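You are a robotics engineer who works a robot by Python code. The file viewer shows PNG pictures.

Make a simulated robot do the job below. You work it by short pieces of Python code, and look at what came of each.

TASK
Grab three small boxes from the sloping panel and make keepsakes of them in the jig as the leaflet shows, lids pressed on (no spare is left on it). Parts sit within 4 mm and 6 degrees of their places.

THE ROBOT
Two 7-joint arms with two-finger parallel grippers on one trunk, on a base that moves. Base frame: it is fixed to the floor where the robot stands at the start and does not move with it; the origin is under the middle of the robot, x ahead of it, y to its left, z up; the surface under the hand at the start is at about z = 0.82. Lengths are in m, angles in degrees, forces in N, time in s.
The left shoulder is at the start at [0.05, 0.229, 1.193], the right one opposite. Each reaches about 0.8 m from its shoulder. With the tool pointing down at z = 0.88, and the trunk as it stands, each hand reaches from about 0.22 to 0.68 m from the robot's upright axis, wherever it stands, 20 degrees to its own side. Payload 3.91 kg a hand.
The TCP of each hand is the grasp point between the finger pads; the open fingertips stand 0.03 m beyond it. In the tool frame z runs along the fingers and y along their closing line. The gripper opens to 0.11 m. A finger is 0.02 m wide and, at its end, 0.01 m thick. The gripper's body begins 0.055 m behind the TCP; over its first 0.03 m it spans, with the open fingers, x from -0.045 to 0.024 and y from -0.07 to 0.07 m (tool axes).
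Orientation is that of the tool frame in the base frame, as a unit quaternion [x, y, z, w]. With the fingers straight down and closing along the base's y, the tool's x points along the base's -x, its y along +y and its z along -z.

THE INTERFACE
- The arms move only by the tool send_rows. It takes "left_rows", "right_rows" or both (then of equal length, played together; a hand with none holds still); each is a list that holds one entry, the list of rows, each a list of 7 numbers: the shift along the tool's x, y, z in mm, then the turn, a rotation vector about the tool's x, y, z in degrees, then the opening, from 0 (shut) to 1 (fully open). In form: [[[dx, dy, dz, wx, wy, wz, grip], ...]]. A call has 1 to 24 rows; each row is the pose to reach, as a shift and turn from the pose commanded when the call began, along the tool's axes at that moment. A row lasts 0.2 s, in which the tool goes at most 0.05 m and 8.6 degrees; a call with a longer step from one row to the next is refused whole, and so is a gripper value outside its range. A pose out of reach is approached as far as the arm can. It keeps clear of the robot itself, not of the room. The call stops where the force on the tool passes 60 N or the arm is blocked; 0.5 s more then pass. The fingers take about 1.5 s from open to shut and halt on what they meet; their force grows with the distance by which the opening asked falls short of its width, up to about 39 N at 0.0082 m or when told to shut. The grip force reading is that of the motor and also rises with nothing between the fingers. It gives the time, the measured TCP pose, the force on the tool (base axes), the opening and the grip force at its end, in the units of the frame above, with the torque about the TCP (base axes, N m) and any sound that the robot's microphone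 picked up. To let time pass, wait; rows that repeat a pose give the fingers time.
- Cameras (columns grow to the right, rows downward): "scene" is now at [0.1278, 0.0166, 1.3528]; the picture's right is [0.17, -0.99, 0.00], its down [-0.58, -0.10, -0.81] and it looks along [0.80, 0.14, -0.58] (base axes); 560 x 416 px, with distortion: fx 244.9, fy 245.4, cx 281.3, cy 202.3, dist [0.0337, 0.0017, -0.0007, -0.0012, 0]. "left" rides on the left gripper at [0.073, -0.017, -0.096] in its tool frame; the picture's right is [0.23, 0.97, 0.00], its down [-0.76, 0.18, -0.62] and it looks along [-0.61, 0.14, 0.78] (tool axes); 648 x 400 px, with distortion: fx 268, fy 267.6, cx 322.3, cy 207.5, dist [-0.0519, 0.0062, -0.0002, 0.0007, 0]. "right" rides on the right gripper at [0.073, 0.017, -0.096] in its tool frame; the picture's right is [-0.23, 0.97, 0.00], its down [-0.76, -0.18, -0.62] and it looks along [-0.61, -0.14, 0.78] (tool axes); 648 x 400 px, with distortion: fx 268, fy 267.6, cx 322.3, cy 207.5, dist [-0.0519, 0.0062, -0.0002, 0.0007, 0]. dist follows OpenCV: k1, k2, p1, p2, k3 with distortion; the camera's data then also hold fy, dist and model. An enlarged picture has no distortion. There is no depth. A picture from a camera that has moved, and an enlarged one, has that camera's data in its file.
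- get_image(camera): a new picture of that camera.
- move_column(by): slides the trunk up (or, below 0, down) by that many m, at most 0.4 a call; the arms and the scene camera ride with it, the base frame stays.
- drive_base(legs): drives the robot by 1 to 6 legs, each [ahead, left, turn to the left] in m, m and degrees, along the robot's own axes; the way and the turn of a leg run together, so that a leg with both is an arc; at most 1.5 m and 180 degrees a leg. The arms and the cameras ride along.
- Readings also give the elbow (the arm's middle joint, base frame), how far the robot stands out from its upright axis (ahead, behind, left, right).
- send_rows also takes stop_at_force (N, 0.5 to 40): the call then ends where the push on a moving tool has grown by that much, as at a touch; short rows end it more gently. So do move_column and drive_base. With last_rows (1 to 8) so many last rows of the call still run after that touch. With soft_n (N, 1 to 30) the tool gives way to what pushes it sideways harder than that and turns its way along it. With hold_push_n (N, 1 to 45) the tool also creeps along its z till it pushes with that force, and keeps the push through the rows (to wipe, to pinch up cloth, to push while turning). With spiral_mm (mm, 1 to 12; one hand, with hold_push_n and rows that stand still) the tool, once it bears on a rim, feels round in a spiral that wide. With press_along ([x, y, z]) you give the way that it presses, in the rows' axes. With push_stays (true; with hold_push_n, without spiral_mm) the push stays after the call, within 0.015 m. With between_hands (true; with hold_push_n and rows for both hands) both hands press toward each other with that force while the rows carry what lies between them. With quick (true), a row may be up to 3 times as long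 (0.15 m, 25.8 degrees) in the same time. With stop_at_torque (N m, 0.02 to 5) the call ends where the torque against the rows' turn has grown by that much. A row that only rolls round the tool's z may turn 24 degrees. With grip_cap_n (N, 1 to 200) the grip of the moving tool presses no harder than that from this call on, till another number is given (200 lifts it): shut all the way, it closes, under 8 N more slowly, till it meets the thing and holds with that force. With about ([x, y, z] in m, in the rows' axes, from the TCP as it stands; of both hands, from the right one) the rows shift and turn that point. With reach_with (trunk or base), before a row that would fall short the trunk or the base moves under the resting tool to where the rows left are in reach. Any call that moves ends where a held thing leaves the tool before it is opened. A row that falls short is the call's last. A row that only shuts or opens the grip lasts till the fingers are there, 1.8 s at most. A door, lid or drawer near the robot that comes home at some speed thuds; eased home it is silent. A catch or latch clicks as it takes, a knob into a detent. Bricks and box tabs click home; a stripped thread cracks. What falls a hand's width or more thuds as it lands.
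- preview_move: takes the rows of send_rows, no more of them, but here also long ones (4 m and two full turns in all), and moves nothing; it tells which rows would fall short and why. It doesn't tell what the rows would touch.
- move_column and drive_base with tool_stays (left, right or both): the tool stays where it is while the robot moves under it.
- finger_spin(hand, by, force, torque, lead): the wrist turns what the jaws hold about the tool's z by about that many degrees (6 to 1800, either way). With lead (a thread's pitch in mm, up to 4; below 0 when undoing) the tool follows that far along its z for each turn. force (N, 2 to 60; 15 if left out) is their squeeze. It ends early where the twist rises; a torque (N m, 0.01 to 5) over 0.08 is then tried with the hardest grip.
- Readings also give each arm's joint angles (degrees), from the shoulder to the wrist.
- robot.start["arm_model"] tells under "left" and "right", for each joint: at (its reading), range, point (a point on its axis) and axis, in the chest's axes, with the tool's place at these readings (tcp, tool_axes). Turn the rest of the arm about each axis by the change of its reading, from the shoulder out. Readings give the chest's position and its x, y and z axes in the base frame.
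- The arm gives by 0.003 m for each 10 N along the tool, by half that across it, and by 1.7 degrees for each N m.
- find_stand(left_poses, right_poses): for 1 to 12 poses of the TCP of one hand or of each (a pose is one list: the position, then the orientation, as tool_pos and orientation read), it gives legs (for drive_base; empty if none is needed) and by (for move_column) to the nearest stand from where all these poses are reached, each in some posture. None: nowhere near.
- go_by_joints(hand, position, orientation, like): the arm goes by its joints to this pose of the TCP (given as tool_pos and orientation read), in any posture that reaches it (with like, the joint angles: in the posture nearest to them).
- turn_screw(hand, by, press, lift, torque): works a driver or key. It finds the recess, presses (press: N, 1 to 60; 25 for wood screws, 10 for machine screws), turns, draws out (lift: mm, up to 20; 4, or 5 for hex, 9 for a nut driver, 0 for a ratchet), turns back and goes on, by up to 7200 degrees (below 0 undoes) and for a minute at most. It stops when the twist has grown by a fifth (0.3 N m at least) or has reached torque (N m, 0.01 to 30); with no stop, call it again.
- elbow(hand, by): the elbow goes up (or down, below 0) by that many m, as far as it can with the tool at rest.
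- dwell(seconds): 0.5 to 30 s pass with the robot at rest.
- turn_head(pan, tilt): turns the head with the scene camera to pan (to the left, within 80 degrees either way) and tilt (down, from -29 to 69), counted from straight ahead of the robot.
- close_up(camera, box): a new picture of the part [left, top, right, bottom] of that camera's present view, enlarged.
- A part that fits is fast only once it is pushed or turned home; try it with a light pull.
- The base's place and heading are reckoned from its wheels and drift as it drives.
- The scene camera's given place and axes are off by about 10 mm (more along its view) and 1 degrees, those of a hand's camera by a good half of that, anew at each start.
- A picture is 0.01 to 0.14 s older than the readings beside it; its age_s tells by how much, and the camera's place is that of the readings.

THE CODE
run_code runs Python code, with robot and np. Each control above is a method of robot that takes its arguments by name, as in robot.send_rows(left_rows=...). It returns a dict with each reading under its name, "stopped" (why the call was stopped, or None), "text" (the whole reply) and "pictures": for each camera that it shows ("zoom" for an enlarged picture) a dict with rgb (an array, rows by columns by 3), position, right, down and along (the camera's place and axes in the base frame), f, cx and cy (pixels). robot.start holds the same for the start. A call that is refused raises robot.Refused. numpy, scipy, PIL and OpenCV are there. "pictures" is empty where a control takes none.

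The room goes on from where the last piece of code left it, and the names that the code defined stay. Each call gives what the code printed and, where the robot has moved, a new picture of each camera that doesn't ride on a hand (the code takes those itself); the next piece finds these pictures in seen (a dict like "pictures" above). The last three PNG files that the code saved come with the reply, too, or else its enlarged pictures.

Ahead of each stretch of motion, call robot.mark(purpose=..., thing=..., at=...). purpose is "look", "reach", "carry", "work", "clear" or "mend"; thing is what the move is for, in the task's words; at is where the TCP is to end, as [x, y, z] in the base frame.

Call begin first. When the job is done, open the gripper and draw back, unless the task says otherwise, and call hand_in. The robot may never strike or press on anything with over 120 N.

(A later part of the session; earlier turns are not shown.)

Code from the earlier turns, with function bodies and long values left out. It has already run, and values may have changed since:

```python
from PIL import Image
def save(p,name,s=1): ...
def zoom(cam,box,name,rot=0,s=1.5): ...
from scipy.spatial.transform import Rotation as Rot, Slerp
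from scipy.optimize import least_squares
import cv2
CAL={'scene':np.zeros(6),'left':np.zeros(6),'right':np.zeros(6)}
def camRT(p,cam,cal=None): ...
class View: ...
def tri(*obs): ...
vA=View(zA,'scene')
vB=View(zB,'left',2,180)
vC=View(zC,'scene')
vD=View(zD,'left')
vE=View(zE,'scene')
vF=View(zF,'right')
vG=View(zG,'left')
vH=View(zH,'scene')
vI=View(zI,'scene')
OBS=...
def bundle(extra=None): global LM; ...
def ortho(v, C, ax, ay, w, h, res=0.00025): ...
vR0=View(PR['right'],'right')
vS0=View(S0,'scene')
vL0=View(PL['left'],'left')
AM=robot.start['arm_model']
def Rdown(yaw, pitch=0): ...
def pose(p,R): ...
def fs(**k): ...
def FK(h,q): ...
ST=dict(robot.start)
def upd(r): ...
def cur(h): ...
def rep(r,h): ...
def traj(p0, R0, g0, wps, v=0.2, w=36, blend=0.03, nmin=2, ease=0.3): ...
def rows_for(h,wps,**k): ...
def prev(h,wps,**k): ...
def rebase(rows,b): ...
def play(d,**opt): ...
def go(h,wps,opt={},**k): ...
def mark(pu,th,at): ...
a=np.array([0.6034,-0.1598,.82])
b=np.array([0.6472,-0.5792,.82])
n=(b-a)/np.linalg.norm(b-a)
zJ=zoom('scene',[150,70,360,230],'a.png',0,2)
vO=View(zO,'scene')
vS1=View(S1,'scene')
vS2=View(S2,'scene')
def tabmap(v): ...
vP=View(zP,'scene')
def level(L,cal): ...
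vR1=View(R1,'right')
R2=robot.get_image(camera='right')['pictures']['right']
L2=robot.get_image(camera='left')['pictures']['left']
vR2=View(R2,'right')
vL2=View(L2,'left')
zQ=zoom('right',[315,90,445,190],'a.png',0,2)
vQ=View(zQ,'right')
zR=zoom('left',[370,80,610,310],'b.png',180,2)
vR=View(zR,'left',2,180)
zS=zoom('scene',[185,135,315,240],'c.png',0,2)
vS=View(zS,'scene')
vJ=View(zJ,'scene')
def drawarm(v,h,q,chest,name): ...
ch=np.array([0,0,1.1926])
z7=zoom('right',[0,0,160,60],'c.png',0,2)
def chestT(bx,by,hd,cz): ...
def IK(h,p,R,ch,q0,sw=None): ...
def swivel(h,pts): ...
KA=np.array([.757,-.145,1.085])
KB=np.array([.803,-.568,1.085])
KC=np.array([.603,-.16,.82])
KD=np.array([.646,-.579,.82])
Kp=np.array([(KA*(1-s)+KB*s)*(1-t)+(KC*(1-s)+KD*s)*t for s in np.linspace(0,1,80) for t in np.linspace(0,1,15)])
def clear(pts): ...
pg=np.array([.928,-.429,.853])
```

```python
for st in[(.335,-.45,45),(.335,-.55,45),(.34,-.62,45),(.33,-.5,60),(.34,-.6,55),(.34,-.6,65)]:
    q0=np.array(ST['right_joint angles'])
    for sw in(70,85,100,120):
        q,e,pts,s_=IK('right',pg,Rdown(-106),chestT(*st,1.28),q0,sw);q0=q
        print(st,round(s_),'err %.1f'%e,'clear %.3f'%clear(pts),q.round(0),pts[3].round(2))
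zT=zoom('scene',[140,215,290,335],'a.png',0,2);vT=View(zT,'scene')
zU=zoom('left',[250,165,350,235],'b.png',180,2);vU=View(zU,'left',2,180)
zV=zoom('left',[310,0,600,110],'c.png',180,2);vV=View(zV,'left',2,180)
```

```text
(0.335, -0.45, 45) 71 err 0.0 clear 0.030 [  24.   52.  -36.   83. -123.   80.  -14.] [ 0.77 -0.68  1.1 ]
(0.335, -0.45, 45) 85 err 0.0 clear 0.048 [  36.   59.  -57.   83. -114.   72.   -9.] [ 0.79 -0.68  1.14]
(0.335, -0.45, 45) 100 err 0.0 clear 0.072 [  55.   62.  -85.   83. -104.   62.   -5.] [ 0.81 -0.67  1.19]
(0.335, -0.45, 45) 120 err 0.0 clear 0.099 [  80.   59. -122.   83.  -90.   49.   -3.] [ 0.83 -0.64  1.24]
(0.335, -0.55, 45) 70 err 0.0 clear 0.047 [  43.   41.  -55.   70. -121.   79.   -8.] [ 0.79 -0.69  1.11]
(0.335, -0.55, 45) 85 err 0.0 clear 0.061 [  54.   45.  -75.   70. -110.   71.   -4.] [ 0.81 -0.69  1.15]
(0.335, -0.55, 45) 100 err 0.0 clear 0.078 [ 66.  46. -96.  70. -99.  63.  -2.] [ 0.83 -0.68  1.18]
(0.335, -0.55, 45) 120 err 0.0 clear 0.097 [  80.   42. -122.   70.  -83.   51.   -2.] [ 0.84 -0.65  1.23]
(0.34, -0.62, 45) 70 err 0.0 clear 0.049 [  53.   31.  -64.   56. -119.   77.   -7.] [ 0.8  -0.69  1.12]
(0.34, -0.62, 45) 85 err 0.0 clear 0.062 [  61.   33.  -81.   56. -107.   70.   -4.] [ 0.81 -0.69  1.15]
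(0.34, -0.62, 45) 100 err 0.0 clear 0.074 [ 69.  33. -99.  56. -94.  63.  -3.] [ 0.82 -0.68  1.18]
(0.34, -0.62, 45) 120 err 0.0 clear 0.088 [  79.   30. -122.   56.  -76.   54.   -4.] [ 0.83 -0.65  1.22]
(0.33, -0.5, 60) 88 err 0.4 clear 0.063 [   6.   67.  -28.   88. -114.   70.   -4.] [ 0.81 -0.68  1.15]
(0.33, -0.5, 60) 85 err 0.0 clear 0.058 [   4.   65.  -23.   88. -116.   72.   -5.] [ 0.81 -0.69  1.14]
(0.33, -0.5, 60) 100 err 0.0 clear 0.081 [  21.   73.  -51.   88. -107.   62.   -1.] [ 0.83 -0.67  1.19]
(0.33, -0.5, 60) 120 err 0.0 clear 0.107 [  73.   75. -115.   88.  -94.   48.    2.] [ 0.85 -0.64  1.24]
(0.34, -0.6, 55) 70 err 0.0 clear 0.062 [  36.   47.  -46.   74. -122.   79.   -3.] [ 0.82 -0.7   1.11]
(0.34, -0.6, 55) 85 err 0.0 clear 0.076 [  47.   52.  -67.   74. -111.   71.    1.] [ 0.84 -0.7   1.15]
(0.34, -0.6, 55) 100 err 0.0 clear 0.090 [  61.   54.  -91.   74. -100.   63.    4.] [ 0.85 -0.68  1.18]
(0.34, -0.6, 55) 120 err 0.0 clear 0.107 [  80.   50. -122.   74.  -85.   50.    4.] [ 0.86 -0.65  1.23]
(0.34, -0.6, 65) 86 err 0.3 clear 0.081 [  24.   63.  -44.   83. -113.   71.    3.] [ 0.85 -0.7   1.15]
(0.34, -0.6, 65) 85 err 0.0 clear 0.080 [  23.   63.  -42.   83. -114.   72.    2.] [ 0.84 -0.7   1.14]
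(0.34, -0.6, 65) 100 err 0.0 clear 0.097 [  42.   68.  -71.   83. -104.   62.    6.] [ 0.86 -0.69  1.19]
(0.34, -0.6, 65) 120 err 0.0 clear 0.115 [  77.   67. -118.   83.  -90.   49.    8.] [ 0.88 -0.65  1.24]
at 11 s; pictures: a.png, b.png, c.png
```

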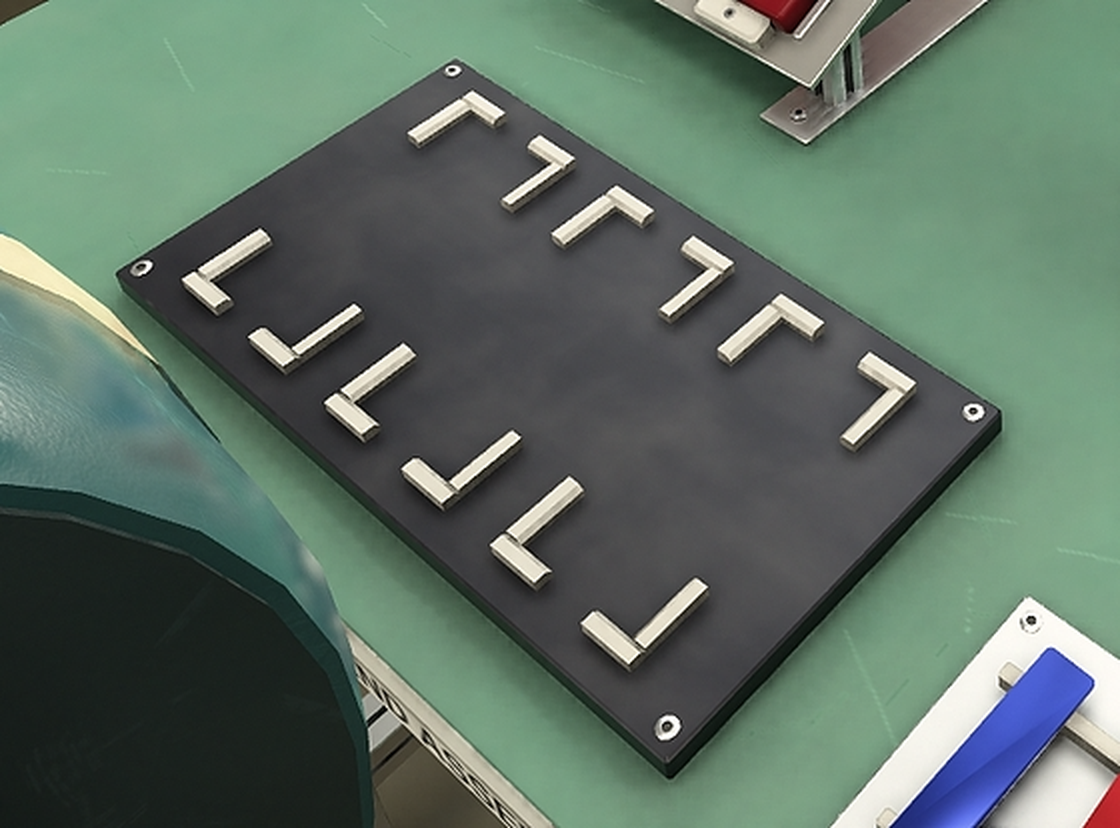

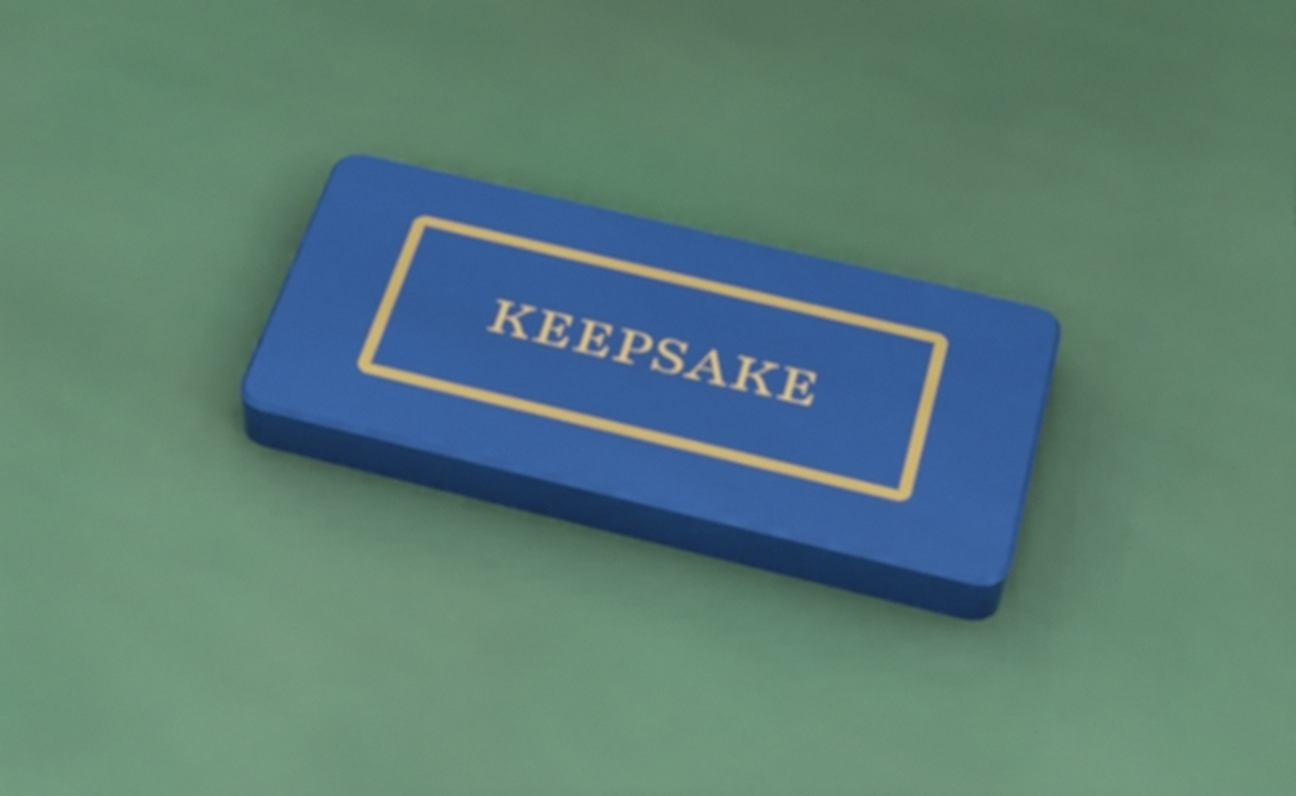

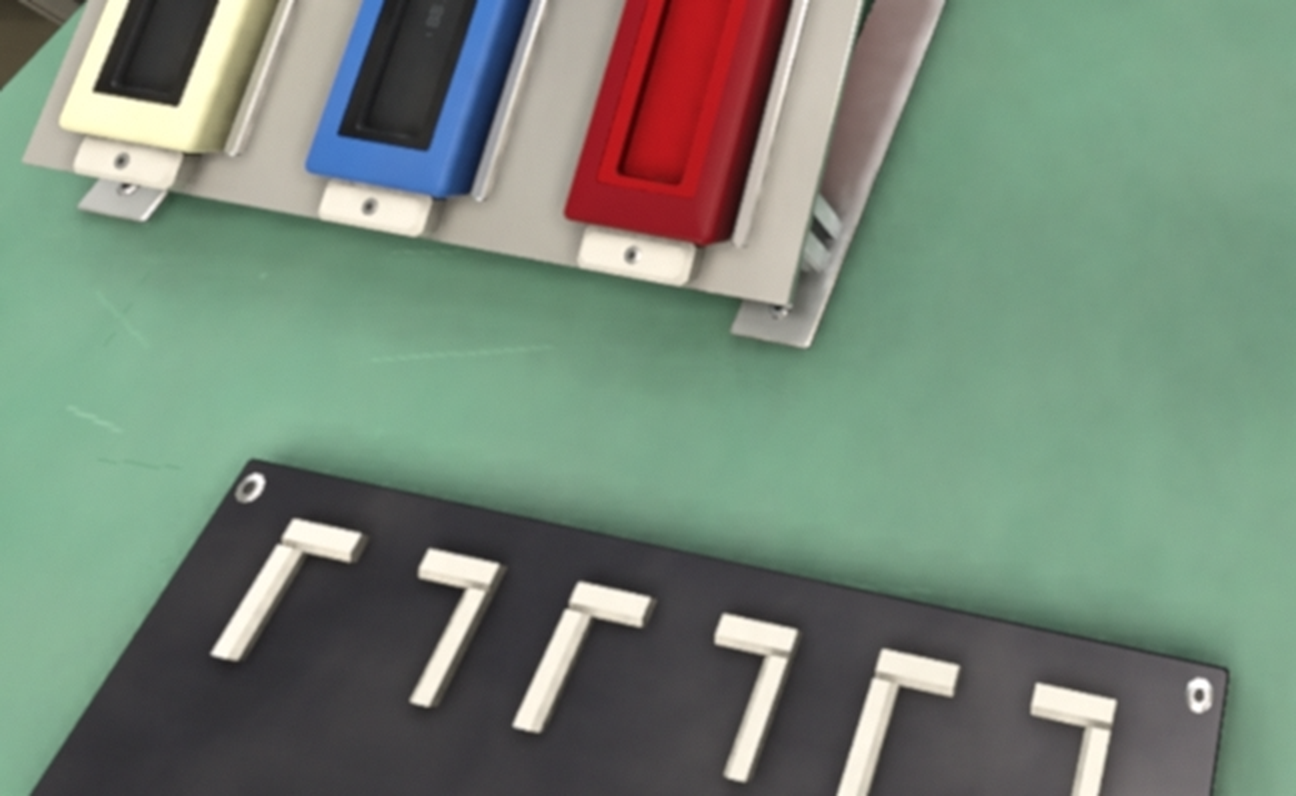

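```python
CURS=1
SC={0:np.array([0,0,0.]),1:np.array([.282,0,0.])}
for v in (vA,vB,vC,vD,vE,vF,vG,vH,vI,vO,vP,vS0,vS1,vS2,vR0,vL0,vR1,vJ): v.st=0
for v in (vR2,vL2,vQ,vR,vS,vT,vU,vV): v.st=1
def _init(s,p,cam,sc=2,rot=0): s.p=p;s.cam=cam;s.sc=sc;s.rot=rot;s.st=CURS
View.__init__=_init
def _key(s): return (s.cam,s.st)+tuple(np.round(s.p['position'],4))
View.key=_key
def rv(x): return cv2.Rodrigues(np.asarray(x,float))[0]
def _RT(s,cal=None):
    cal=cal or CAL
    if not hasattr(s,'R0'):
        R=np.stack([s.p['right'],s.p['down'],s.p['along']],1).astype(float);U,_,V=np.linalg.svd(R);s.R0=U@V;s.k=s.key()
    c=cal[s.cam]+cal.get(s.k,0)
    R=s.R0@rv(c[3:]);t=np.array(s.p['position'])+s.R0@c[:3]
    if s.st!=CURS:
        a=cal.get(('S',s.st),np.zeros(3));Q=rv([0,0,a[2]]);R=Q@R;t=Q@(t-SC[s.st])+SC[s.st]+[a[0],a[1],0]
    return R,t
View.RT=_RT
def _ray(s,uv,cal=None):
    n=s.nat(uv);x=cv2.undistortPoints(n.reshape(1,1,2),s.K(),np.array(s.p.get('dist',np.zeros(5)))).ravel()
    R,t=s.RT(cal);d=R@np.array([x[0],x[1],1]);return t,d/np.linalg.norm(d)
def _projn(s,X,cal=None):
    X=np.atleast_2d(X).astype(float);R,t=s.RT(cal);Y=(X-t)@R
    if 'dist' in s.p: return cv2.projectPoints(Y,np.zeros(3),np.zeros(3),s.K(),np.array(s.p['dist']))[0].reshape(-1,2)
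    return Y[:,:2]/Y[:,2:]*s.p['f']+[s.p['cx'],s.p['cy']]
View.ray=_ray;View.projn=_projn
def bundle(extra=None,show=True):
    global LM
    ks=[k for k in OBS if len(OBS[k])>1];X0=np.concatenate([tri(*OBS[k])[0] for k in ks])
    cams=['scene','left','right'];pk=sorted({v.key() for k in ks for v,_ in OBS[k]});sk=[('S',s) for s in SC if s!=CURS]
    names=cams+pk+sk;sz=[6]*(3+len(pk))+[3]*len(sk);off=np.concatenate([[0],np.cumsum(sz)]);N=off[-1]
    sig=[]
    for c in cams:
        s=1 if c=='scene' else .55;sig+=list(np.array([.006,.006,.01])*s)+[np.radians(.6)*s]*3
    for k in pk: sig+=[.0004]*3+[np.radians(.07)]*3
    for k in sk: d=np.linalg.norm(SC[k[1]]-SC[CURS]);sig+=[.002+.02*d]*2+[np.radians(.3+d)]
    sig=np.array(sig)
    def un(x): return {n:x[off[i]:off[i+1]] for i,n in enumerate(names)},{k:x[N+3*i:N+3+3*i] for i,k in enumerate(ks)}
    def f(x):
        cal,L=un(x);r=list(x[:N]/sig)
        for k in ks:
            for v,uv in OBS[k]: r+=list((v.proj(L[k],cal)[0]-uv)/1.0)
        if extra: r+=list(extra(L,cal))
        return np.array(r)
    s=least_squares(f,np.concatenate([CAL.get(n,np.zeros(z)) for n,z in zip(names,sz)]+[X0]),x_scale=.01,max_nfev=15)
    cal,LM=un(s.x);CAL.update(cal)
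    sd=np.sqrt(np.diag(np.linalg.inv(s.jac.T@s.jac)));sc,sl=un(sd)
    print('cost',s.cost,len(s.fun)-len(s.x))
    for c in cams: print(c,CAL[c][:3]*1000,np.degrees(CAL[c][3:]),'sd',(sc[c][:3]*1000).round(1),np.degrees(sc[c][3:]).round(2))
    for c in sk: print(c,CAL[c][:2]*1000,np.degrees(CAL[c][2]))
    if show:
        for k in ks: print(k,LM[k],(sl[k]*1000).round(1),[float(x) for x in tri(*OBS[k])[1]])
def add(v,**d):
    for k,uv in d.items(): OBS.setdefault(k,[]).append((v,uv))
add(vT,J1=(668,726),J2=(141,267),J3=(452,70),J4=(973,411),P3=(1031,620),R1=(798,114),Sr=(729,13))
add(vV,J3=(250,487),J4=(1199,695),Sr=(631,255),Sb=(369,206),Sy=(121,160))
add(vS,Sr=(479,644),Sb=(318,554),Sy=(173,474),R1=(559,758),R2=(146,520),Dy1=(307,328),Dy2=(475,143),Db1=(453,397),Db2=(624,198),C1=(571,727),C4=(986,186),C2=(106,465),C3=(508,30))
add(vA,Sb=(409,630),Sy=(169,617),Dy1=(272,423),Dy2=(398,185),Db1=(502,434),C1=(797,685),C4=(1009,90),C2=(54,645))
add(vR,Dy1=(408,402),Dy2=(503,165),Db1=(593,432),C1=(852,710),C4=(1000,90),C2=(254,600),C3=(484,40))
add(vB,Db1=(645,222),C1=(1085,612),C2=(101,496))
add(vU,B1=(421,219),B2=(943,337),B3=(904,496),B4=(363,366));add(vI,B1=(386,366),B2=(739,405),B3=(691,477),B4=(327,434))
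bundle(level)
```

```text
cost 22.99737123449388 113
scene [ 9.0444 -8.6039 -2.5123] [-0.126   0.5602  0.4603] sd [1.1 2.4 2. ] [0.1  0.15 0.12]
left [ 0.1382 -0.7689  5.0936] [-0.21    0.0681  0.1558] sd [2.  2.4 3.4] [0.12 0.14 0.16]
right [-0.0867 -0.983  -2.1317] [ 0.0977  0.1256 -0.3181] sd [1.6 2.2 3.7] [0.18 0.19 0.18]
('S', 0) [ 2.455  -0.5799] -0.05973763386737298
J1 [0.5339 0.3348 0.832 ] [1.9 2.3 4.5] [0.1, 0.1, 0.3, 0.2]
J2 [0.5144 0.6475 0.832 ] [2.5 4.2 4.5] [0.1, 0.2, 0.3, 0.1]
J4 [0.6873 0.3441 0.8321] [2.7 2.5 4.5] [0.0, 0.1, 0.2, 0.2, 0.1, 0.1]
P1 [0.5462 0.1352 0.8242] [1.8 1.3 4.6] [0.0, 0.1, 0.1, 0.1, 0.1]
P2 [0.5379 0.269  0.8242] [1.8 1.9 4.6] [0.2, 0.2, 0.2, 0.1, 0.7]
P3 [0.6415 0.2754 0.8242] [2.4 2.  4.6] [0.1, 0.2, 0.0, 0.2, 0.3, 0.2]
P4 [0.6497 0.1415 0.8242] [2.4 1.5 4.6] [0.3, 0.1, 0.1, 0.4]
R1 [0.7607 0.521  0.8235] [3.5 3.6 4.6] [0.7, 0.3, 1.1, 0.4, 0.3]
R2 [0.7438 0.7899 0.8235] [3.9 5.3 4.6] [0.3, 0.2, 0.4]
Sr [0.7561 0.5579 0.8659] [3.4 3.8 4.4] [0.3, 0.2, 0.0, 0.2, 0.2]
J3 [0.6678 0.6569 0.832 ] [3.2 4.4 4.5] [0.1, 0.3, 0.2, 0.1]
Sb [0.7503 0.6558 0.8657] [3.6 4.4 4.4] [0.1, 0.2, 0.1]
Sy [0.744  0.7529 0.866 ] [3.8 5.  4.4] [0.1, 0.3, 0.4]
Dy1 [0.828  0.7578 0.9031] [4.2 5.2 4.3] [0.1, 0.1, 0.1]
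Dy2 [0.9429 0.764  0.9547] [5.  5.5 4.1] [0.2, 0.3, 0.4]
Db1 [0.8337 0.6602 0.9031] [4.1 4.5 4.3] [0.2, 0.0, 0.2, 0.2]
C1 [0.7565 0.505  0.8522] [3.4 3.5 4.5] [0.8, 0.3, 0.3, 0.3]
C4 [1.0346 0.523  0.9759] [5.5 4.1 4.1] [0.3, 0.3, 0.1]
C2 [0.7376 0.8036 0.8517] [3.8 5.4 4.5] [0.2, 0.2, 0.1, 0.2]
C3 [1.0033 0.8048 0.9837] [7.  8.4 5.1] [0.2, 0.2]
B1 [1.0245 0.406  0.8292] [4.9 3.3 4.6] [0.1, 0.1]
B2 [1.0188 0.3119 0.8295] [4.8 2.9 4.6] [0.0, 0.0]
B3 [0.9841 0.3141 0.829 ] [4.5 2.8 4.6] [0.0, 0.0]
B4 [0.9894 0.4082 0.8297] [4.7 3.2 4.6] [0.1, 0.1]
at 11 s; pictures: none, as the robot has not moved
```

```python
del OBS['C3']
def multi(cam,boxes,name,rot=0):
    ps=[robot.close_up(camera=cam,box=b)['pictures']['zoom'] for b in boxes]
    return ps
fl=multi('left',[[170,120,250,170],[390,170,470,220]],0);fr=multi('right',[[205,165,285,215],[375,125,455,175]],0)
print([p['rgb'].shape for p in fl+fr])
def grid(ps,name):
    H=max(p['rgb'].shape[0] for p in ps);W=max(p['rgb'].shape[1] for p in ps)
    im=np.zeros((400*((len(ps)+1)//2),648*2,3),np.uint8)
    for i,p in enumerate(ps):
        a=p['rgb'][:400];im[400*(i//2):400*(i//2)+a.shape[0],648*(i%2):648*(i%2)+a.shape[1]]=a
    Image.fromarray(im).save(name)
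grid(fl+fr,'a.png')
STF=dict(ST)
```

```text
[(398, 648, 3), (398, 648, 3), (398, 648, 3), (398, 648, 3)]
at 11 s; pictures: a.png
```

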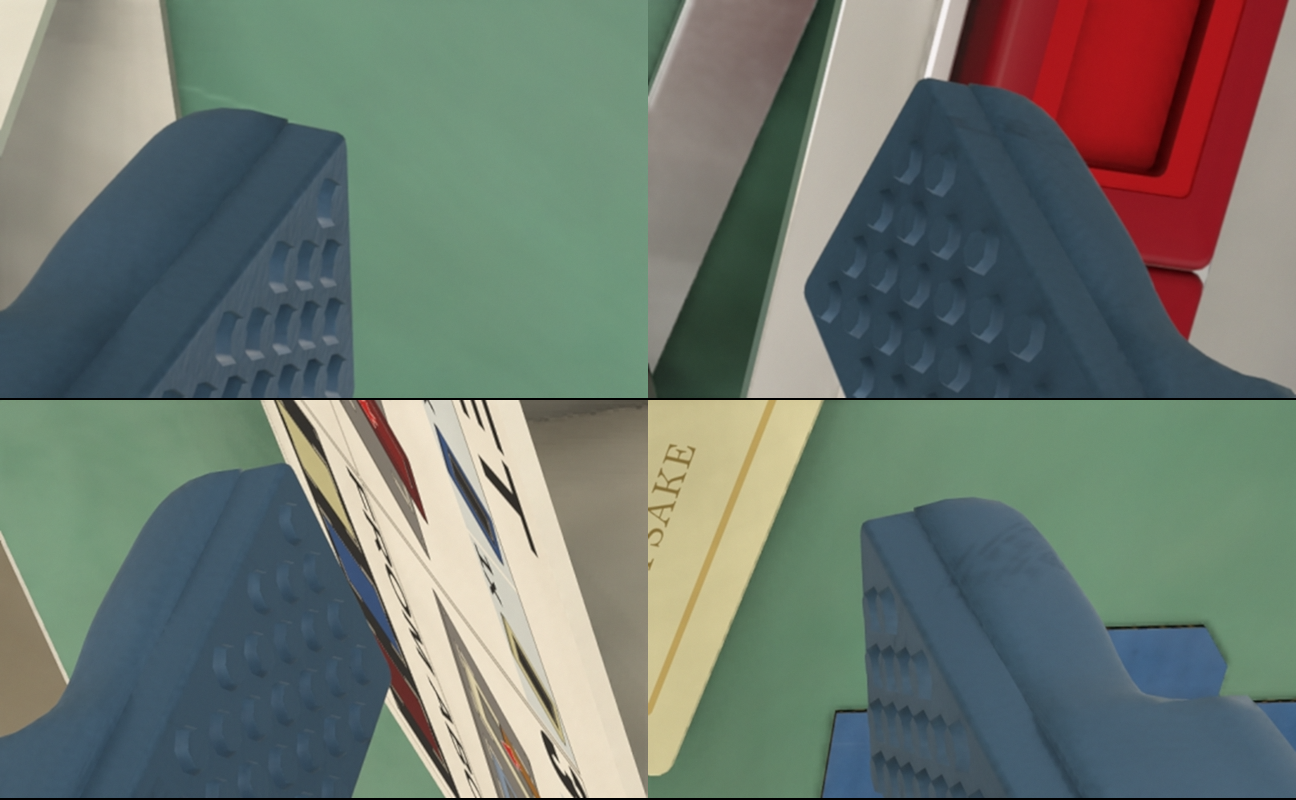

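```python
FV=[View(p,c,1) for p,c in zip(fl+fr,['left','left','right','right'])]
def toolof(st,h): return np.array(st[h+'_tool_pos']),Rot.from_quat(st[h+'_orientation'])
FO=[('left',FV[0],(347,134),-1,.11,STF,1),('left',FV[1],(922-648,75),1,.11,STF,1),('left',FV[1],(802-648,292),1,.11,STF,-1),
('right',FV[2],(290,60),-1,.0872,STF,1),('right',FV[2],(393,278),-1,.0872,STF,-1),('right',FV[3],(860-648,121),1,.0872,STF,1),
('right',vF,(18,677),1,.11,robot.start,1),('left',vG,(603,535),-1,.11,robot.start,1),('left',vD,(795,542),1,.11,robot.start,1),('left',vD,(711,692),1,.11,robot.start,-1)]
def fingertest():
  for h,v,uv,sg,w,st,sx in FO:
    p,R=toolof(st,h);s0=v.st;v.st=CURS
    t,d=v.ray(uv,{c:CAL[c] for c in('left','right','scene')});v.st=s0
    t=R.inv().apply(t-p);d=R.inv().apply(d)
    print(h,sg,sx,'cam',(t*1000).round(1),'pt',(1000*(t+d*(sg*w/2-t[1])/d[1])).round(1),'at z=30',(1000*(t+d*(.03-t[2])/d[2])).round(1))
fingertest()
```

```text
left -1 1 cam [ 71.9 -14.1 -91. ] pt [  6.6 -55.   34.1] at z=30 [  8.7 -53.7  30. ]
left 1 1 cam [ 71.9 -14.1 -91. ] pt [10.5 55.  27.3] at z=30 [ 9.1 56.6 30. ]
left 1 -1 cam [ 71.9 -14.1 -91. ] pt [-8.4 55.  27.2] at z=30 [-10.3  56.6  30. ]
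right -1 1 cam [ 73.5  16.2 -96.5] pt [ 10.4 -43.6  28. ] at z=30 [  9.4 -44.5  30. ]
right -1 -1 cam [ 73.5  16.2 -96.5] pt [ -8.4 -43.6  27.7] at z=30 [ -9.9 -44.7  30. ]
right 1 1 cam [ 73.5  16.2 -96.5] pt [ 6.2 43.6 36.1] at z=30 [ 9.3 42.3 30. ]
right 1 1 cam [ 73.2  17.9 -97.2] pt [ 9.3 55.  29.2] at z=30 [ 8.9 55.2 30. ]
left -1 1 cam [ 71.4 -16.1 -92.4] pt [  8.2 -55.   27.4] at z=30 [  6.9 -55.9  30. ]
left 1 1 cam [ 71.4 -16.1 -92.4] pt [ 8.2 55.  27.9] at z=30 [ 7.1 56.2 30. ]
left 1 -1 cam [ 71.4 -16.1 -92.4] pt [-11.   55.   27.9] at z=30 [-12.5  56.2  30. ]
at 11 s; pictures: none, as the robot has not moved
```

```python
def nomcam(h):
    s=1 if h=='left' else -1;a=np.radians(13.15);t=np.radians(38.6)
    right=np.array([s*np.sin(a),np.cos(a),0]);hz=np.array([-np.cos(a),s*np.sin(a),0]);al=hz*np.sin(t)+[0,0,np.cos(t)]
    return np.stack([right,np.cross(al,right),al],1),np.array([.073,-s*.017,-.096])
def camtool(h,cal=None):
    R,t=nomcam(h);c=(cal or CAL)[h];return R@rv(c[3:]),t+R@c[:3]
class TView(View):
    # the same picture, in its tool's frame
    def __init__(s,v): s.p=v.p;s.cam=v.cam;s.sc=v.sc;s.rot=v.rot;s.st=v.st
    def RT(s,cal=None): return camtool(s.cam,cal)
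def extra(L,cal):
    r=level(L,cal)
    for h,v,uv,sg,w,st,sx in FO:
        r+=list((TView(v).proj([sx*.0097,sg*w/2,.03],cal)[0]-uv)/(v.p['f']*v.sc*.0004/.14))
    return r
import inspect
def bundle(extra=None,show=True):
    global LM
    ks=[k for k in OBS if len(OBS[k])>1];X0=np.concatenate([tri(*OBS[k])[0] for k in ks])
    cams=['scene','left','right'];pk=sorted({v.key() for k in ks for v,_ in OBS[k]});sk=[('S',s) for s in SC if s!=CURS]
    names=cams+pk+sk;sz=[6]*(3+len(pk))+[3]*len(sk);off=np.concatenate([[0],np.cumsum(sz)]);N=off[-1]
    sig=[]
    for c in cams:
        s=1 if c=='scene' else .55;sig+=list(np.array([.006,.006,.01])*s)+[np.radians(.6)*s]*3
    for k in pk: sig+=[.0006]*3+[np.radians(.08)]*3
    for k in sk: d=np.linalg.norm(SC[k[1]]-SC[CURS])+(1 if CURS>1 else 0);sig+=[.002+.02*d]*2+[np.radians(.3+d)]
    sig=np.array(sig)
    def un(x): return {n:x[off[i]:off[i+1]] for i,n in enumerate(names)},{k:x[N+3*i:N+3+3*i] for i,k in enumerate(ks)}
    def f(x):
        cal,L=un(x);r=list(x[:N]/sig)
        for k in ks:
            for v,uv in OBS[k]: r+=list((v.proj(L[k],cal)[0]-uv)/1.0)
        if extra: r+=list(extra(L,cal))
        return np.array(r)
    s=least_squares(f,np.concatenate([CAL.get(n,np.zeros(z)) for n,z in zip(names,sz)]+[X0]),x_scale=.01,max_nfev=15)
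    cal,LM=un(s.x);CAL.update(cal)
    sd=np.sqrt(np.diag(np.linalg.inv(s.jac.T@s.jac)));sc,sl=un(sd)
    print('cost',s.cost,len(s.fun)-len(s.x))
    for c in cams: print(c,CAL[c][:3]*1000,np.degrees(CAL[c][3:]),'sd',(sc[c][:3]*1000).round(1),np.degrees(sc[c][3:]).round(2))
    for c in sk: print(c,CAL[c][:2]*1000,np.degrees(CAL[c][2]))
    if show:
        for k in (ks if show is True else show): print(k,LM[k],(sl[k]*1000).round(1),[float(x) for x in tri(*OBS[k])[1]])
bundle(extra,['J1','P1','R1','B1','B2','B3','B4','C1','C4'])
for st in[(.34,-.58,55),(.34,-.62,60),(.34,-.65,65)]:
  for cz in(1.19,1.28):
    q0=np.array(ST['right_joint angles'])
    for sw in(70,85,100):
        q,e,pts,s_=IK('right',pg,Rdown(-106),chestT(*st,cz),q0,sw);q0=q
        print(st,cz,round(s_),'err %.1f'%e,'clear %.3f'%clear(pts),q.round(0),pts[3].round(2))
```

```text
cost 26.06875552790337 132
scene [ 8.7446 -7.4638 -2.2077] [-0.1082  0.4908  0.3771] sd [1.  1.2 0.9] [0.1  0.1  0.08]
left [ 0.8569 -3.4735  4.7178] [-0.3111  0.1113  0.0754] sd [0.3 0.3 0.4] [0.12 0.11 0.09]
right [ 0.2467 -0.0123 -1.4728] [ 0.2262  0.1924 -0.4498] sd [0.4 0.5 0.6] [0.17 0.13 0.11]
('S', 0) [ 2.539  -0.8908] -0.0675653136040467
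J1 [0.5327 0.3346 0.8316] [0.8 0.7 1.2] [0.1, 0.1, 0.3, 0.2]
P1 [0.5454 0.1354 0.8238] [0.9 0.8 1.1] [0.0, 0.1, 0.1, 0.1, 0.1]
R1 [0.7589 0.5211 0.8231] [1.2 1.1 1.3] [0.7, 0.4, 1.1, 0.5, 0.3]
B1 [1.0229 0.4068 0.8289] [1.7 1.1 1.4] [0.1, 0.1]
B2 [1.0173 0.3127 0.8292] [1.6 1.  1.3] [0.0, 0.0]
B3 [0.9825 0.3149 0.8287] [1.5 1.  1.3] [0.0, 0.0]
B4 [0.9877 0.4089 0.8294] [1.6 1.  1.3] [0.1, 0.1]
C1 [0.7547 0.5051 0.8519] [1.  1.  1.2] [0.7, 0.3, 0.3, 0.3]
C4 [1.0328 0.5239 0.9753] [2.6 1.7 1.6] [0.3, 0.3, 0.1]
(0.34, -0.58, 55) 1.19 75 err 0.2 clear 0.083 [  40.   58.  -47.   88. -114.   87.    2.] [ 0.84 -0.71  1.06]
(0.34, -0.58, 55) 1.19 85 err 0.0 clear 0.084 [  52.   62.  -65.   88. -107.   81.    4.] [ 0.85 -0.71  1.1 ]
(0.34, -0.58, 55) 1.19 100 err 0.0 clear 0.091 [ 75.  64. -96.  88. -96.  70.   7.] [ 0.86 -0.7   1.15]
(0.34, -0.58, 55) 1.28 71 err 0.1 clear 0.061 [  32.   50.  -43.   77. -122.   79.   -4.] [ 0.81 -0.7   1.11]
(0.34, -0.58, 55) 1.28 85 err 0.0 clear 0.075 [  43.   55.  -64.   77. -112.   72.    1.] [ 0.83 -0.7   1.15]
(0.34, -0.58, 55) 1.28 100 err 0.0 clear 0.091 [  59.   57.  -89.   77. -102.   62.    4.] [ 0.85 -0.68  1.19]
(0.34, -0.62, 60) 1.19 71 err 0.1 clear 0.087 [  36.   57.  -39.   86. -116.   89.    3.] [ 0.84 -0.72  1.05]
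(0.34, -0.62, 60) 1.19 85 err 0.0 clear 0.090 [  51.   63.  -63.   86. -106.   80.    6.] [ 0.86 -0.72  1.1 ]
(0.34, -0.62, 60) 1.19 100 err 0.0 clear 0.096 [ 73.  65. -94.  86. -96.  70.   8.] [ 0.87 -0.71  1.15]
(0.34, -0.62, 60) 1.28 70 err 0.0 clear 0.066 [  30.   50.  -40.   75. -122.   80.   -2.] [ 0.82 -0.7   1.11]
(0.34, -0.62, 60) 1.28 85 err 0.0 clear 0.080 [  42.   56.  -61.   75. -112.   71.    2.] [ 0.84 -0.7   1.15]
(0.34, -0.62, 60) 1.28 100 err 0.0 clear 0.094 [  58.   58.  -87.   75. -101.   63.    5.] [ 0.86 -0.68  1.18]
(0.34, -0.65, 65) 1.19 79 err 0.2 clear 0.092 [  39.   63.  -47.   86. -110.   84.    6.] [ 0.86 -0.72  1.08]
(0.34, -0.65, 65) 1.19 85 err 0.0 clear 0.093 [  46.   66.  -58.   86. -106.   80.    7.] [ 0.87 -0.72  1.1 ]
(0.34, -0.65, 65) 1.19 100 err 0.0 clear 0.099 [ 71.  68. -92.  86. -96.  70.   9.] [ 0.88 -0.71  1.15]
(0.34, -0.65, 65) 1.28 81 err 0.3 clear 0.079 [  34.   56.  -50.   75. -115.   74.    2.] [ 0.84 -0.7   1.13]
(0.34, -0.65, 65) 1.28 85 err 0.0 clear 0.083 [  38.   58.  -57.   75. -111.   71.    3.] [ 0.85 -0.7   1.15]
(0.34, -0.65, 65) 1.28 100 err 0.0 clear 0.097 [  55.   61.  -83.   75. -101.   63.    6.] [ 0.86 -0.69  1.18]
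at 11 s; pictures: none, as the robot has not moved
```

```python
def leg_to(x,y,hd):
    x0,y0,h0=ST['robot x, y, heading'];th=np.radians(hd-h0)
    d=Rot.from_euler('z',-np.radians(h0)-th/2).apply([x-x0,y-y0,0])/np.sinc(th/2/np.pi)
    return [float(d[0]),float(d[1]),float(hd-h0)]
L=leg_to(.335,-.60,55);print(L)
mark('reach','cream lid',[.87,-.30,1.24])
r=upd(robot.drive_base(legs=[L]));print(r['text'])
R3=robot.get_image(camera='right')['pictures']['right'];save(R3,'r.png',2)
```

```text
[-0.24034350121728096, -0.5786119809065773, 54.8]
time_s: 16.5
left_tool_pos: [0.3304, -0.0225, 1.1503]
left_orientation: [-0.457, 0.889, 0.0, 0.0]
left_force: [-0.1, 0.6, 0.1]
left_torque: [-0.01, 0.02, 0.0]
left_grip_width: 0.11
left_grasp_force: 0.0
left_joint angles: [-38.3, 130.5, 41.7, 89.8, 120.7, -86.3, 25.5]
left_elbow: [0.0776, -0.1853, 1.3484]
right_tool_pos: [0.8747, -0.3151, 1.241]
right_orientation: [0.223, 0.975, -0.001, 0.001]
right_force: [0.2, 0.0, -0.1]
right_torque: [-0.01, 0.0, 0.01]
right_grip_width: 0.0872
right_grasp_force: 0.1
right_joint angles: [120.9, 31.7, -101.8, 56.8, -70.6, 108.4, -74.3]
right_elbow: [0.8074, -0.5893, 1.3286]
trunk travel left (down, up): [-0.413, 0.09]
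robot x, y, heading: [0.3358, -0.6062, 54.4]
stands out: [0.61, 0.295, 0.529, 0.44]
chest position: [0.3357, -0.605, 1.1923]
chest axes: [[0.5818, 0.8133, 0.0002], [-0.8133, 0.5818, -0.0002], [-0.0002, 0.0, 1.0]]
head pan, tilt: [42.0, 36.0]
cut short: leg 1
at 16 s; pictures: scene, r.png
```

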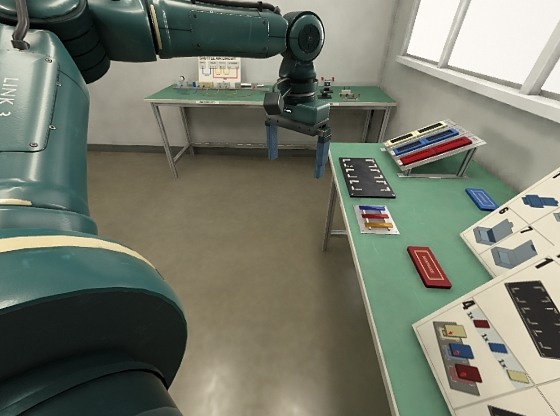

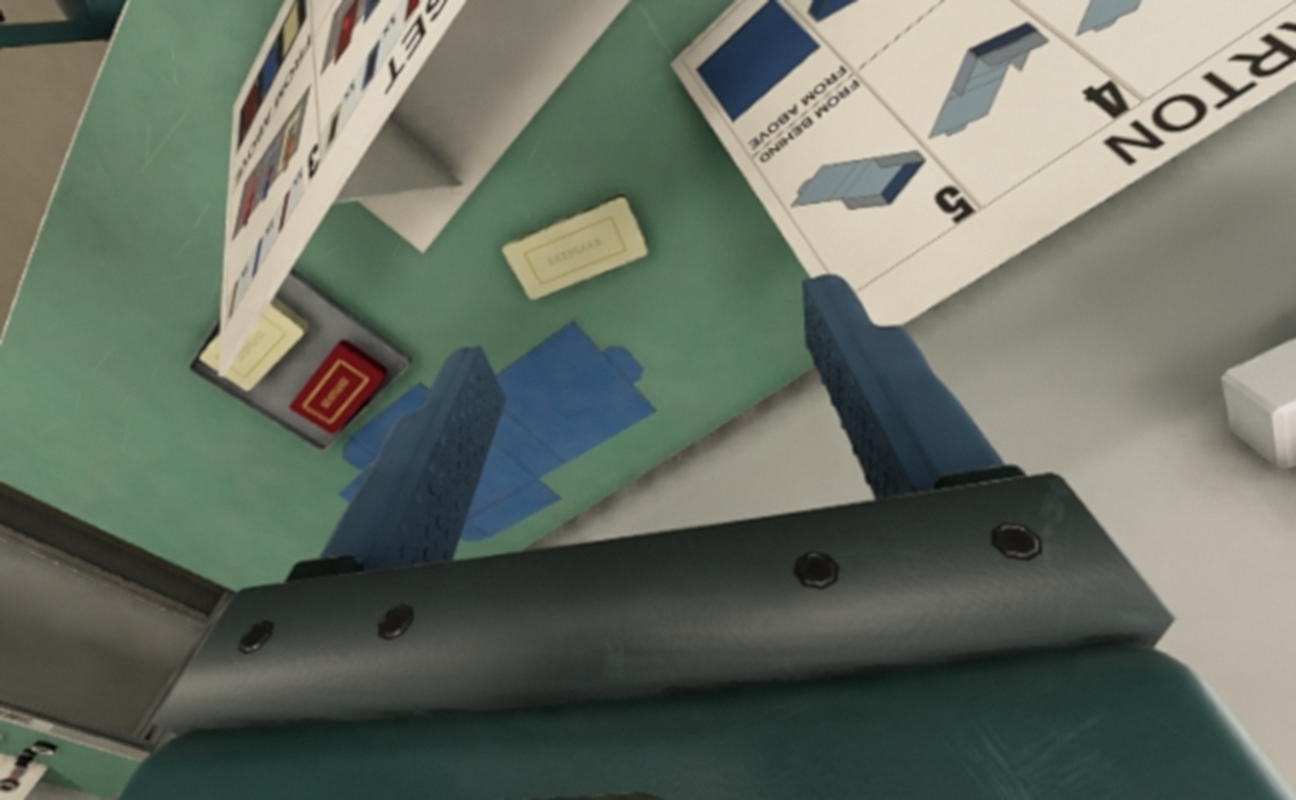

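```python
print(r['stopped'],r.get('cut short'))
CURS=2;SC[2]=np.array([.336,-.606,0])
CAL[('S',0)]=np.zeros(3)
vR3=View(R3,'right')
zW=zoom('right',[235,90,345,158],'a.png',0,2);vW=View(zW,'right')
print('K top right',vR3.onz((222,378),1.083),'base rear right',vR3.onz((424,253),.82),'front right',vR3.onz((234,105),.82),'carton leaflet',vR3.onz((671,64),.82))
for uv in[(503,247),(627,197),(649,252),(531,301)]: print(vR3.onz(uv,.829))
for uv in[(592,238),(724,268),(595,594),(474,568)]: print(vQ.onz(uv,.829))
```

```text
None leg 1
K top right [ 0.7962 -0.5758  1.083 ] base rear right [ 0.8361 -0.5703  0.82  ] front right [ 0.6423 -0.5923  0.82  ] carton leaflet [ 0.8615 -0.2785  0.82  ]
[ 0.8813 -0.499   0.829 ]
[ 0.9204 -0.3737  0.829 ]
[ 0.9746 -0.3904  0.829 ]
[ 0.9395 -0.5194  0.829 ]
[ 0.928  -0.3822  0.829 ]
[ 0.9613 -0.3913  0.829 ]
[ 0.9361 -0.4819  0.829 ]
[ 0.9024 -0.4723  0.829 ]
at 16 s; pictures: a.png
```

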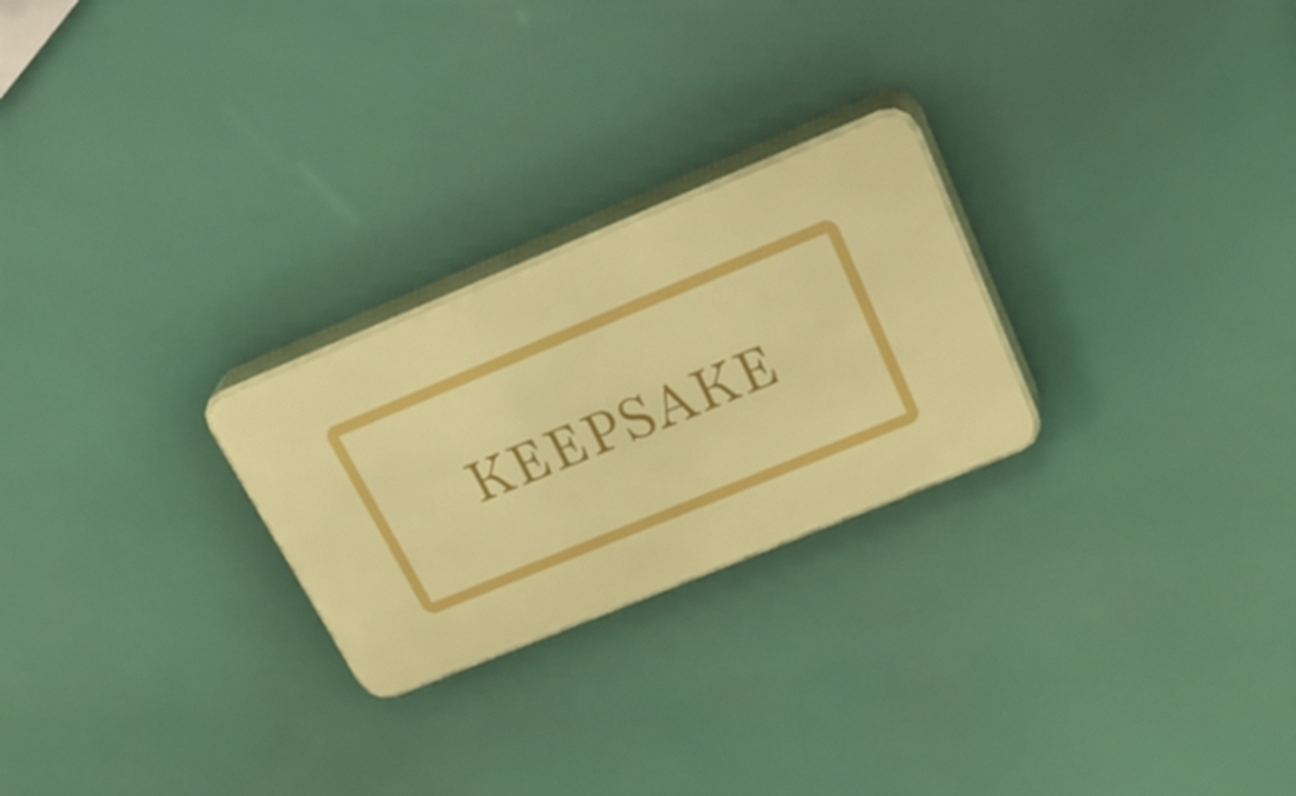

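```python
def rectfit(v,uvs,z):
    # corners: the first two on one short end, going round
    P=np.array([v.onz(uv,z) for uv in uvs]);c=P.mean(0);a=(P[2]+P[3]-P[0]-P[1])/2;b=(P[1]+P[2]-P[0]-P[3])/2
    return c,np.degrees(np.arctan2(a[1],a[0])),np.linalg.norm(a),np.linalg.norm(b)
c,yw,l_,w_=rectfit(vW,[(831,224),(914,415),(431,609),(331,432)],.829);print(c,yw,l_,w_)
add(vW,Y1=(831,224),Y2=(914,415),Y3=(431,609),Y4=(331,432))
Kp=Kp+[-.003,-.013,0]
def armpts(h):
    Rc=np.array(ST['chest axes']).T;tc=np.array(ST['chest position'])
    return [Rc@x+tc for x in FK(h,ST[h+'_joint angles'])[2]]
wp=[([c[0],c[1],1.14],Rdown(-90),.74),([c[0],c[1],.93],Rdown(yw),.74)]
prev('right',wp)
mark('reach','cream lid',[c[0],c[1],.853])
r=go('right',wp,v=.16)
print('clear',clear(armpts('right')),swivel('right',armpts('right')))
zX=zoom('right',[190,60,460,260],'a.png',0,2);vX=View(zX,'right')
```

```text
[ 0.9294 -0.4472  0.829 ] -106.29490312814461 0.09417201764061368 0.034907440593081936
18 rows: every row is in reach
t 20.7 stopped: None | right [ 0.9309 -0.4477  0.9306] yaw -106.51 z [ 0.0012 -0.0016 -1.    ] F [-0.7, 0.2, 0.1] T [0.04, -0.01, 0.0] w 0.081 gf 0.0 q [100.8, 62.3, -118.2, 89.6, -84.7, 71.6, 6.2] elbow [0.8565, -0.7252, 1.213]
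    ["right joints allow a turn about the tool's z of: [170.0, -170.0]"]
clear 0.12541262128488792 107.03800522229814
at 21 s; pictures: scene, a.png
```

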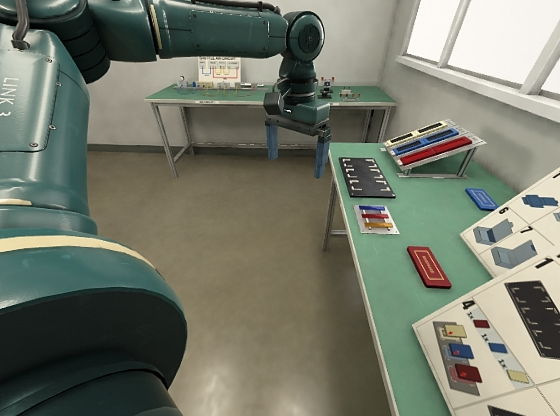

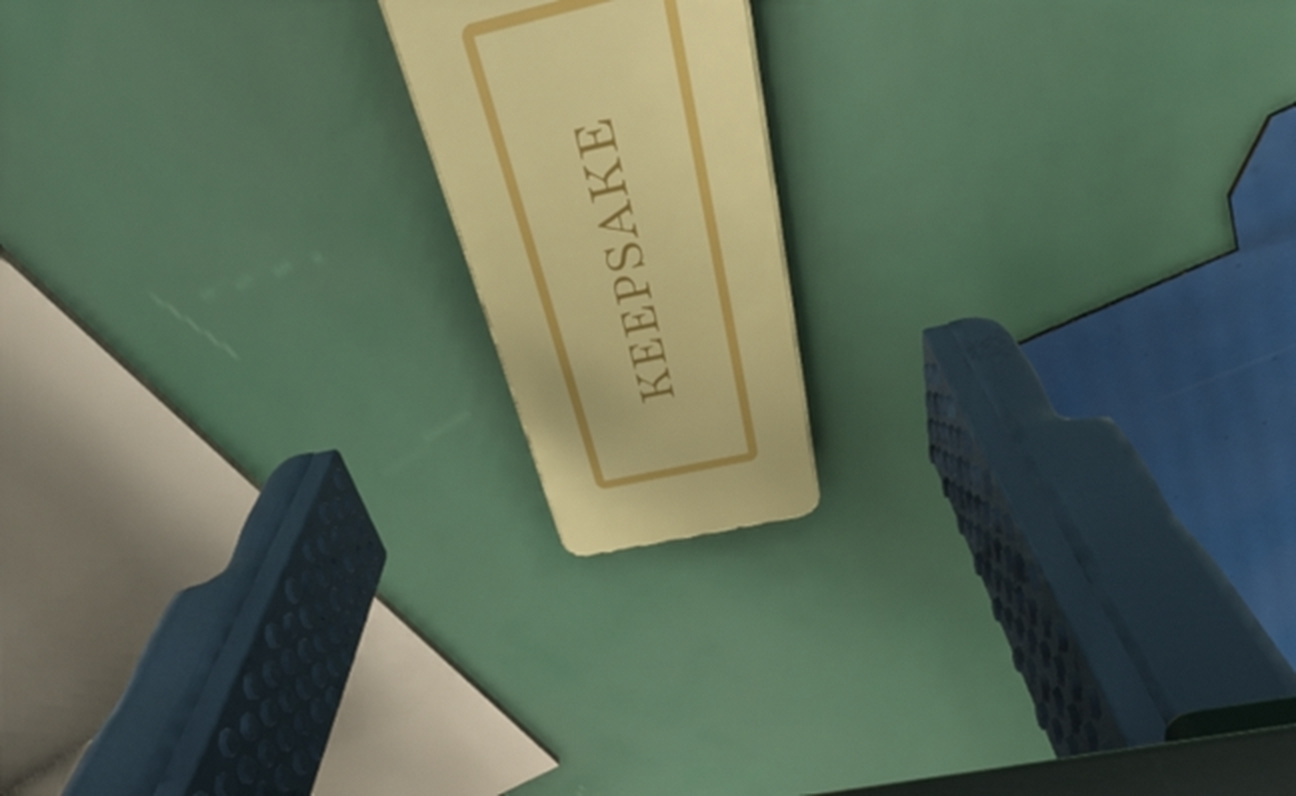

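```python
from scipy.ndimage import map_coordinates,gaussian_filter1d
def samp(v,X):
    uv=v.projn(X.reshape(-1,3));im=v.p['rgb'].astype(float);H,W=im.shape[:2]
    ok=(uv[:,0]>1)&(uv[:,0]<W-2)&(uv[:,1]>1)&(uv[:,1]<H-2)
    c=np.stack([map_coordinates(im[...,k],[uv[:,1],uv[:,0]],order=1,mode='nearest') for k in range(3)],-1)
    return c.reshape(X.shape),ok.reshape(X.shape[:-1])
def rline(s,o):
    s=np.array(s);o=np.array(o);best=None
    for i in range(len(s)):
        for j in range(i+3,len(s)):
            k=(o[j]-o[i])/(s[j]-s[i]);m=np.abs(o-o[i]-k*(s-s[i]))<.00025
            if best is None or m.sum()>best.sum(): best=m
    return np.polyfit(s[best],o[best],1),int(best.sum())
FL,FW=.0942,.0349
def framecorners(v,c,ax,ay,rng=.005):
    lines=[]
    for al,nr,half,off in((ay,-ax,FW/2,FL/2),(ax,ay,FL/2,FW/2),(ay,ax,FW/2,FL/2),(ax,-ay,FL/2,FW/2)):
        ss=np.linspace(-half+.005,half-.005,25);oo=np.linspace(-rng,rng,101)
        col,ok=samp(v,c+ss[:,None,None]*al+(off+oo)[None,:,None]*nr);S=[];O=[]
        for i in range(len(ss)):
            if not ok[i].all(): continue
            d=np.linalg.norm(col[i]-np.median(col[i],0),axis=1);k=gaussian_filter1d(d,5).argmax();m=(np.abs(oo-oo[k])<.0018);w=np.clip(d-.3*d[m].max(),0,.45*d[m].max())*m
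            S.append(ss[i]);O.append((w@oo)/w.sum())
        pl,n_=rline(S,O)
        P=np.array([c+s*al+(off+np.polyval(pl,s))*nr for s in(-half,half)]);u=v.proj(P);lines.append(np.cross([*u[0],1],[*u[1],1]))
        if n_<15: print('few',n_)
    out=[]
    for i,j in((3,0),(0,1),(1,2),(2,3)):
        x=np.cross(lines[i],lines[j]);out.append(x[:2]/x[2])
    return np.array(out)   # (-x,-y),(-x,+y),(+x,+y),(+x,-y)
FC=np.array([[-FL/2,-FW/2,0],[-FL/2,FW/2,0],[FL/2,FW/2,0],[FL/2,-FW/2,0]])
def lidpose(v,c0,yaw0=0,free=False):
    x=np.array([*c0,0,0,np.radians(yaw0)])
    for it in range(3):
        R=rv(x[3:]);uv=framecorners(v,x[:3],R[:,0],R[:,1])
        s=least_squares(lambda x:np.concatenate([(v.proj(x[:3]+FC@rv(x[3:]).T)-uv).ravel(),x[3:5]*(1 if free else 1e4)]),x,x_scale=.01);x=s.x
    print('lid',(x[:3]*1000).round(2),np.degrees(x[3:]).round(2),'res px',np.abs(s.fun[:8]).max().round(2))
    return x,uv
zX=zoom('right',[170,20,450,200],'a.png',0,2);vX=View(zX,'right')
x,uv=lidpose(TView(vX),[0,0,.1016]);lidpose(TView(vX),[0,0,.1016],free=True);print(uv)
add(vX,Y4=tuple(uv[0]),Y3=tuple(uv[1]),Y2=tuple(uv[2]),Y1=tuple(uv[3]))
for k in('Y1','Y2','Y3','Y4'): print(tri(*OBS[k]))
im=ortho(TView(vX),x[:3],-rv(x[3:])[:,0],rv(x[3:])[:,1],.1,.16,.0002);Image.fromarray(im).save('a.png')
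```

```text
lid [ -1.16  -1.92 101.31] [-0.   0.  -0.2] res px 0.19
lid [ -1.14  -1.92 101.2 ] [-0.17  0.09 -0.2 ] res px 0.09
[[664.1429 714.199 ]
 [830.7431 682.339 ]
 [734.787  162.455 ]
 [517.0914 219.3768]]
(array([ 0.9257, -0.3975,  0.8292]), [np.float64(0.6), np.float64(0.6)])
(array([ 0.9592, -0.4075,  0.8287]), [np.float64(0.5), np.float64(0.5)])
(array([ 0.9327, -0.4968,  0.8311]), [np.float64(0.4), np.float64(0.4)])
(array([ 0.8993, -0.4875,  0.8299]), [np.float64(0.4), np.float64(0.4)])
at 21 s; pictures: a.png
```

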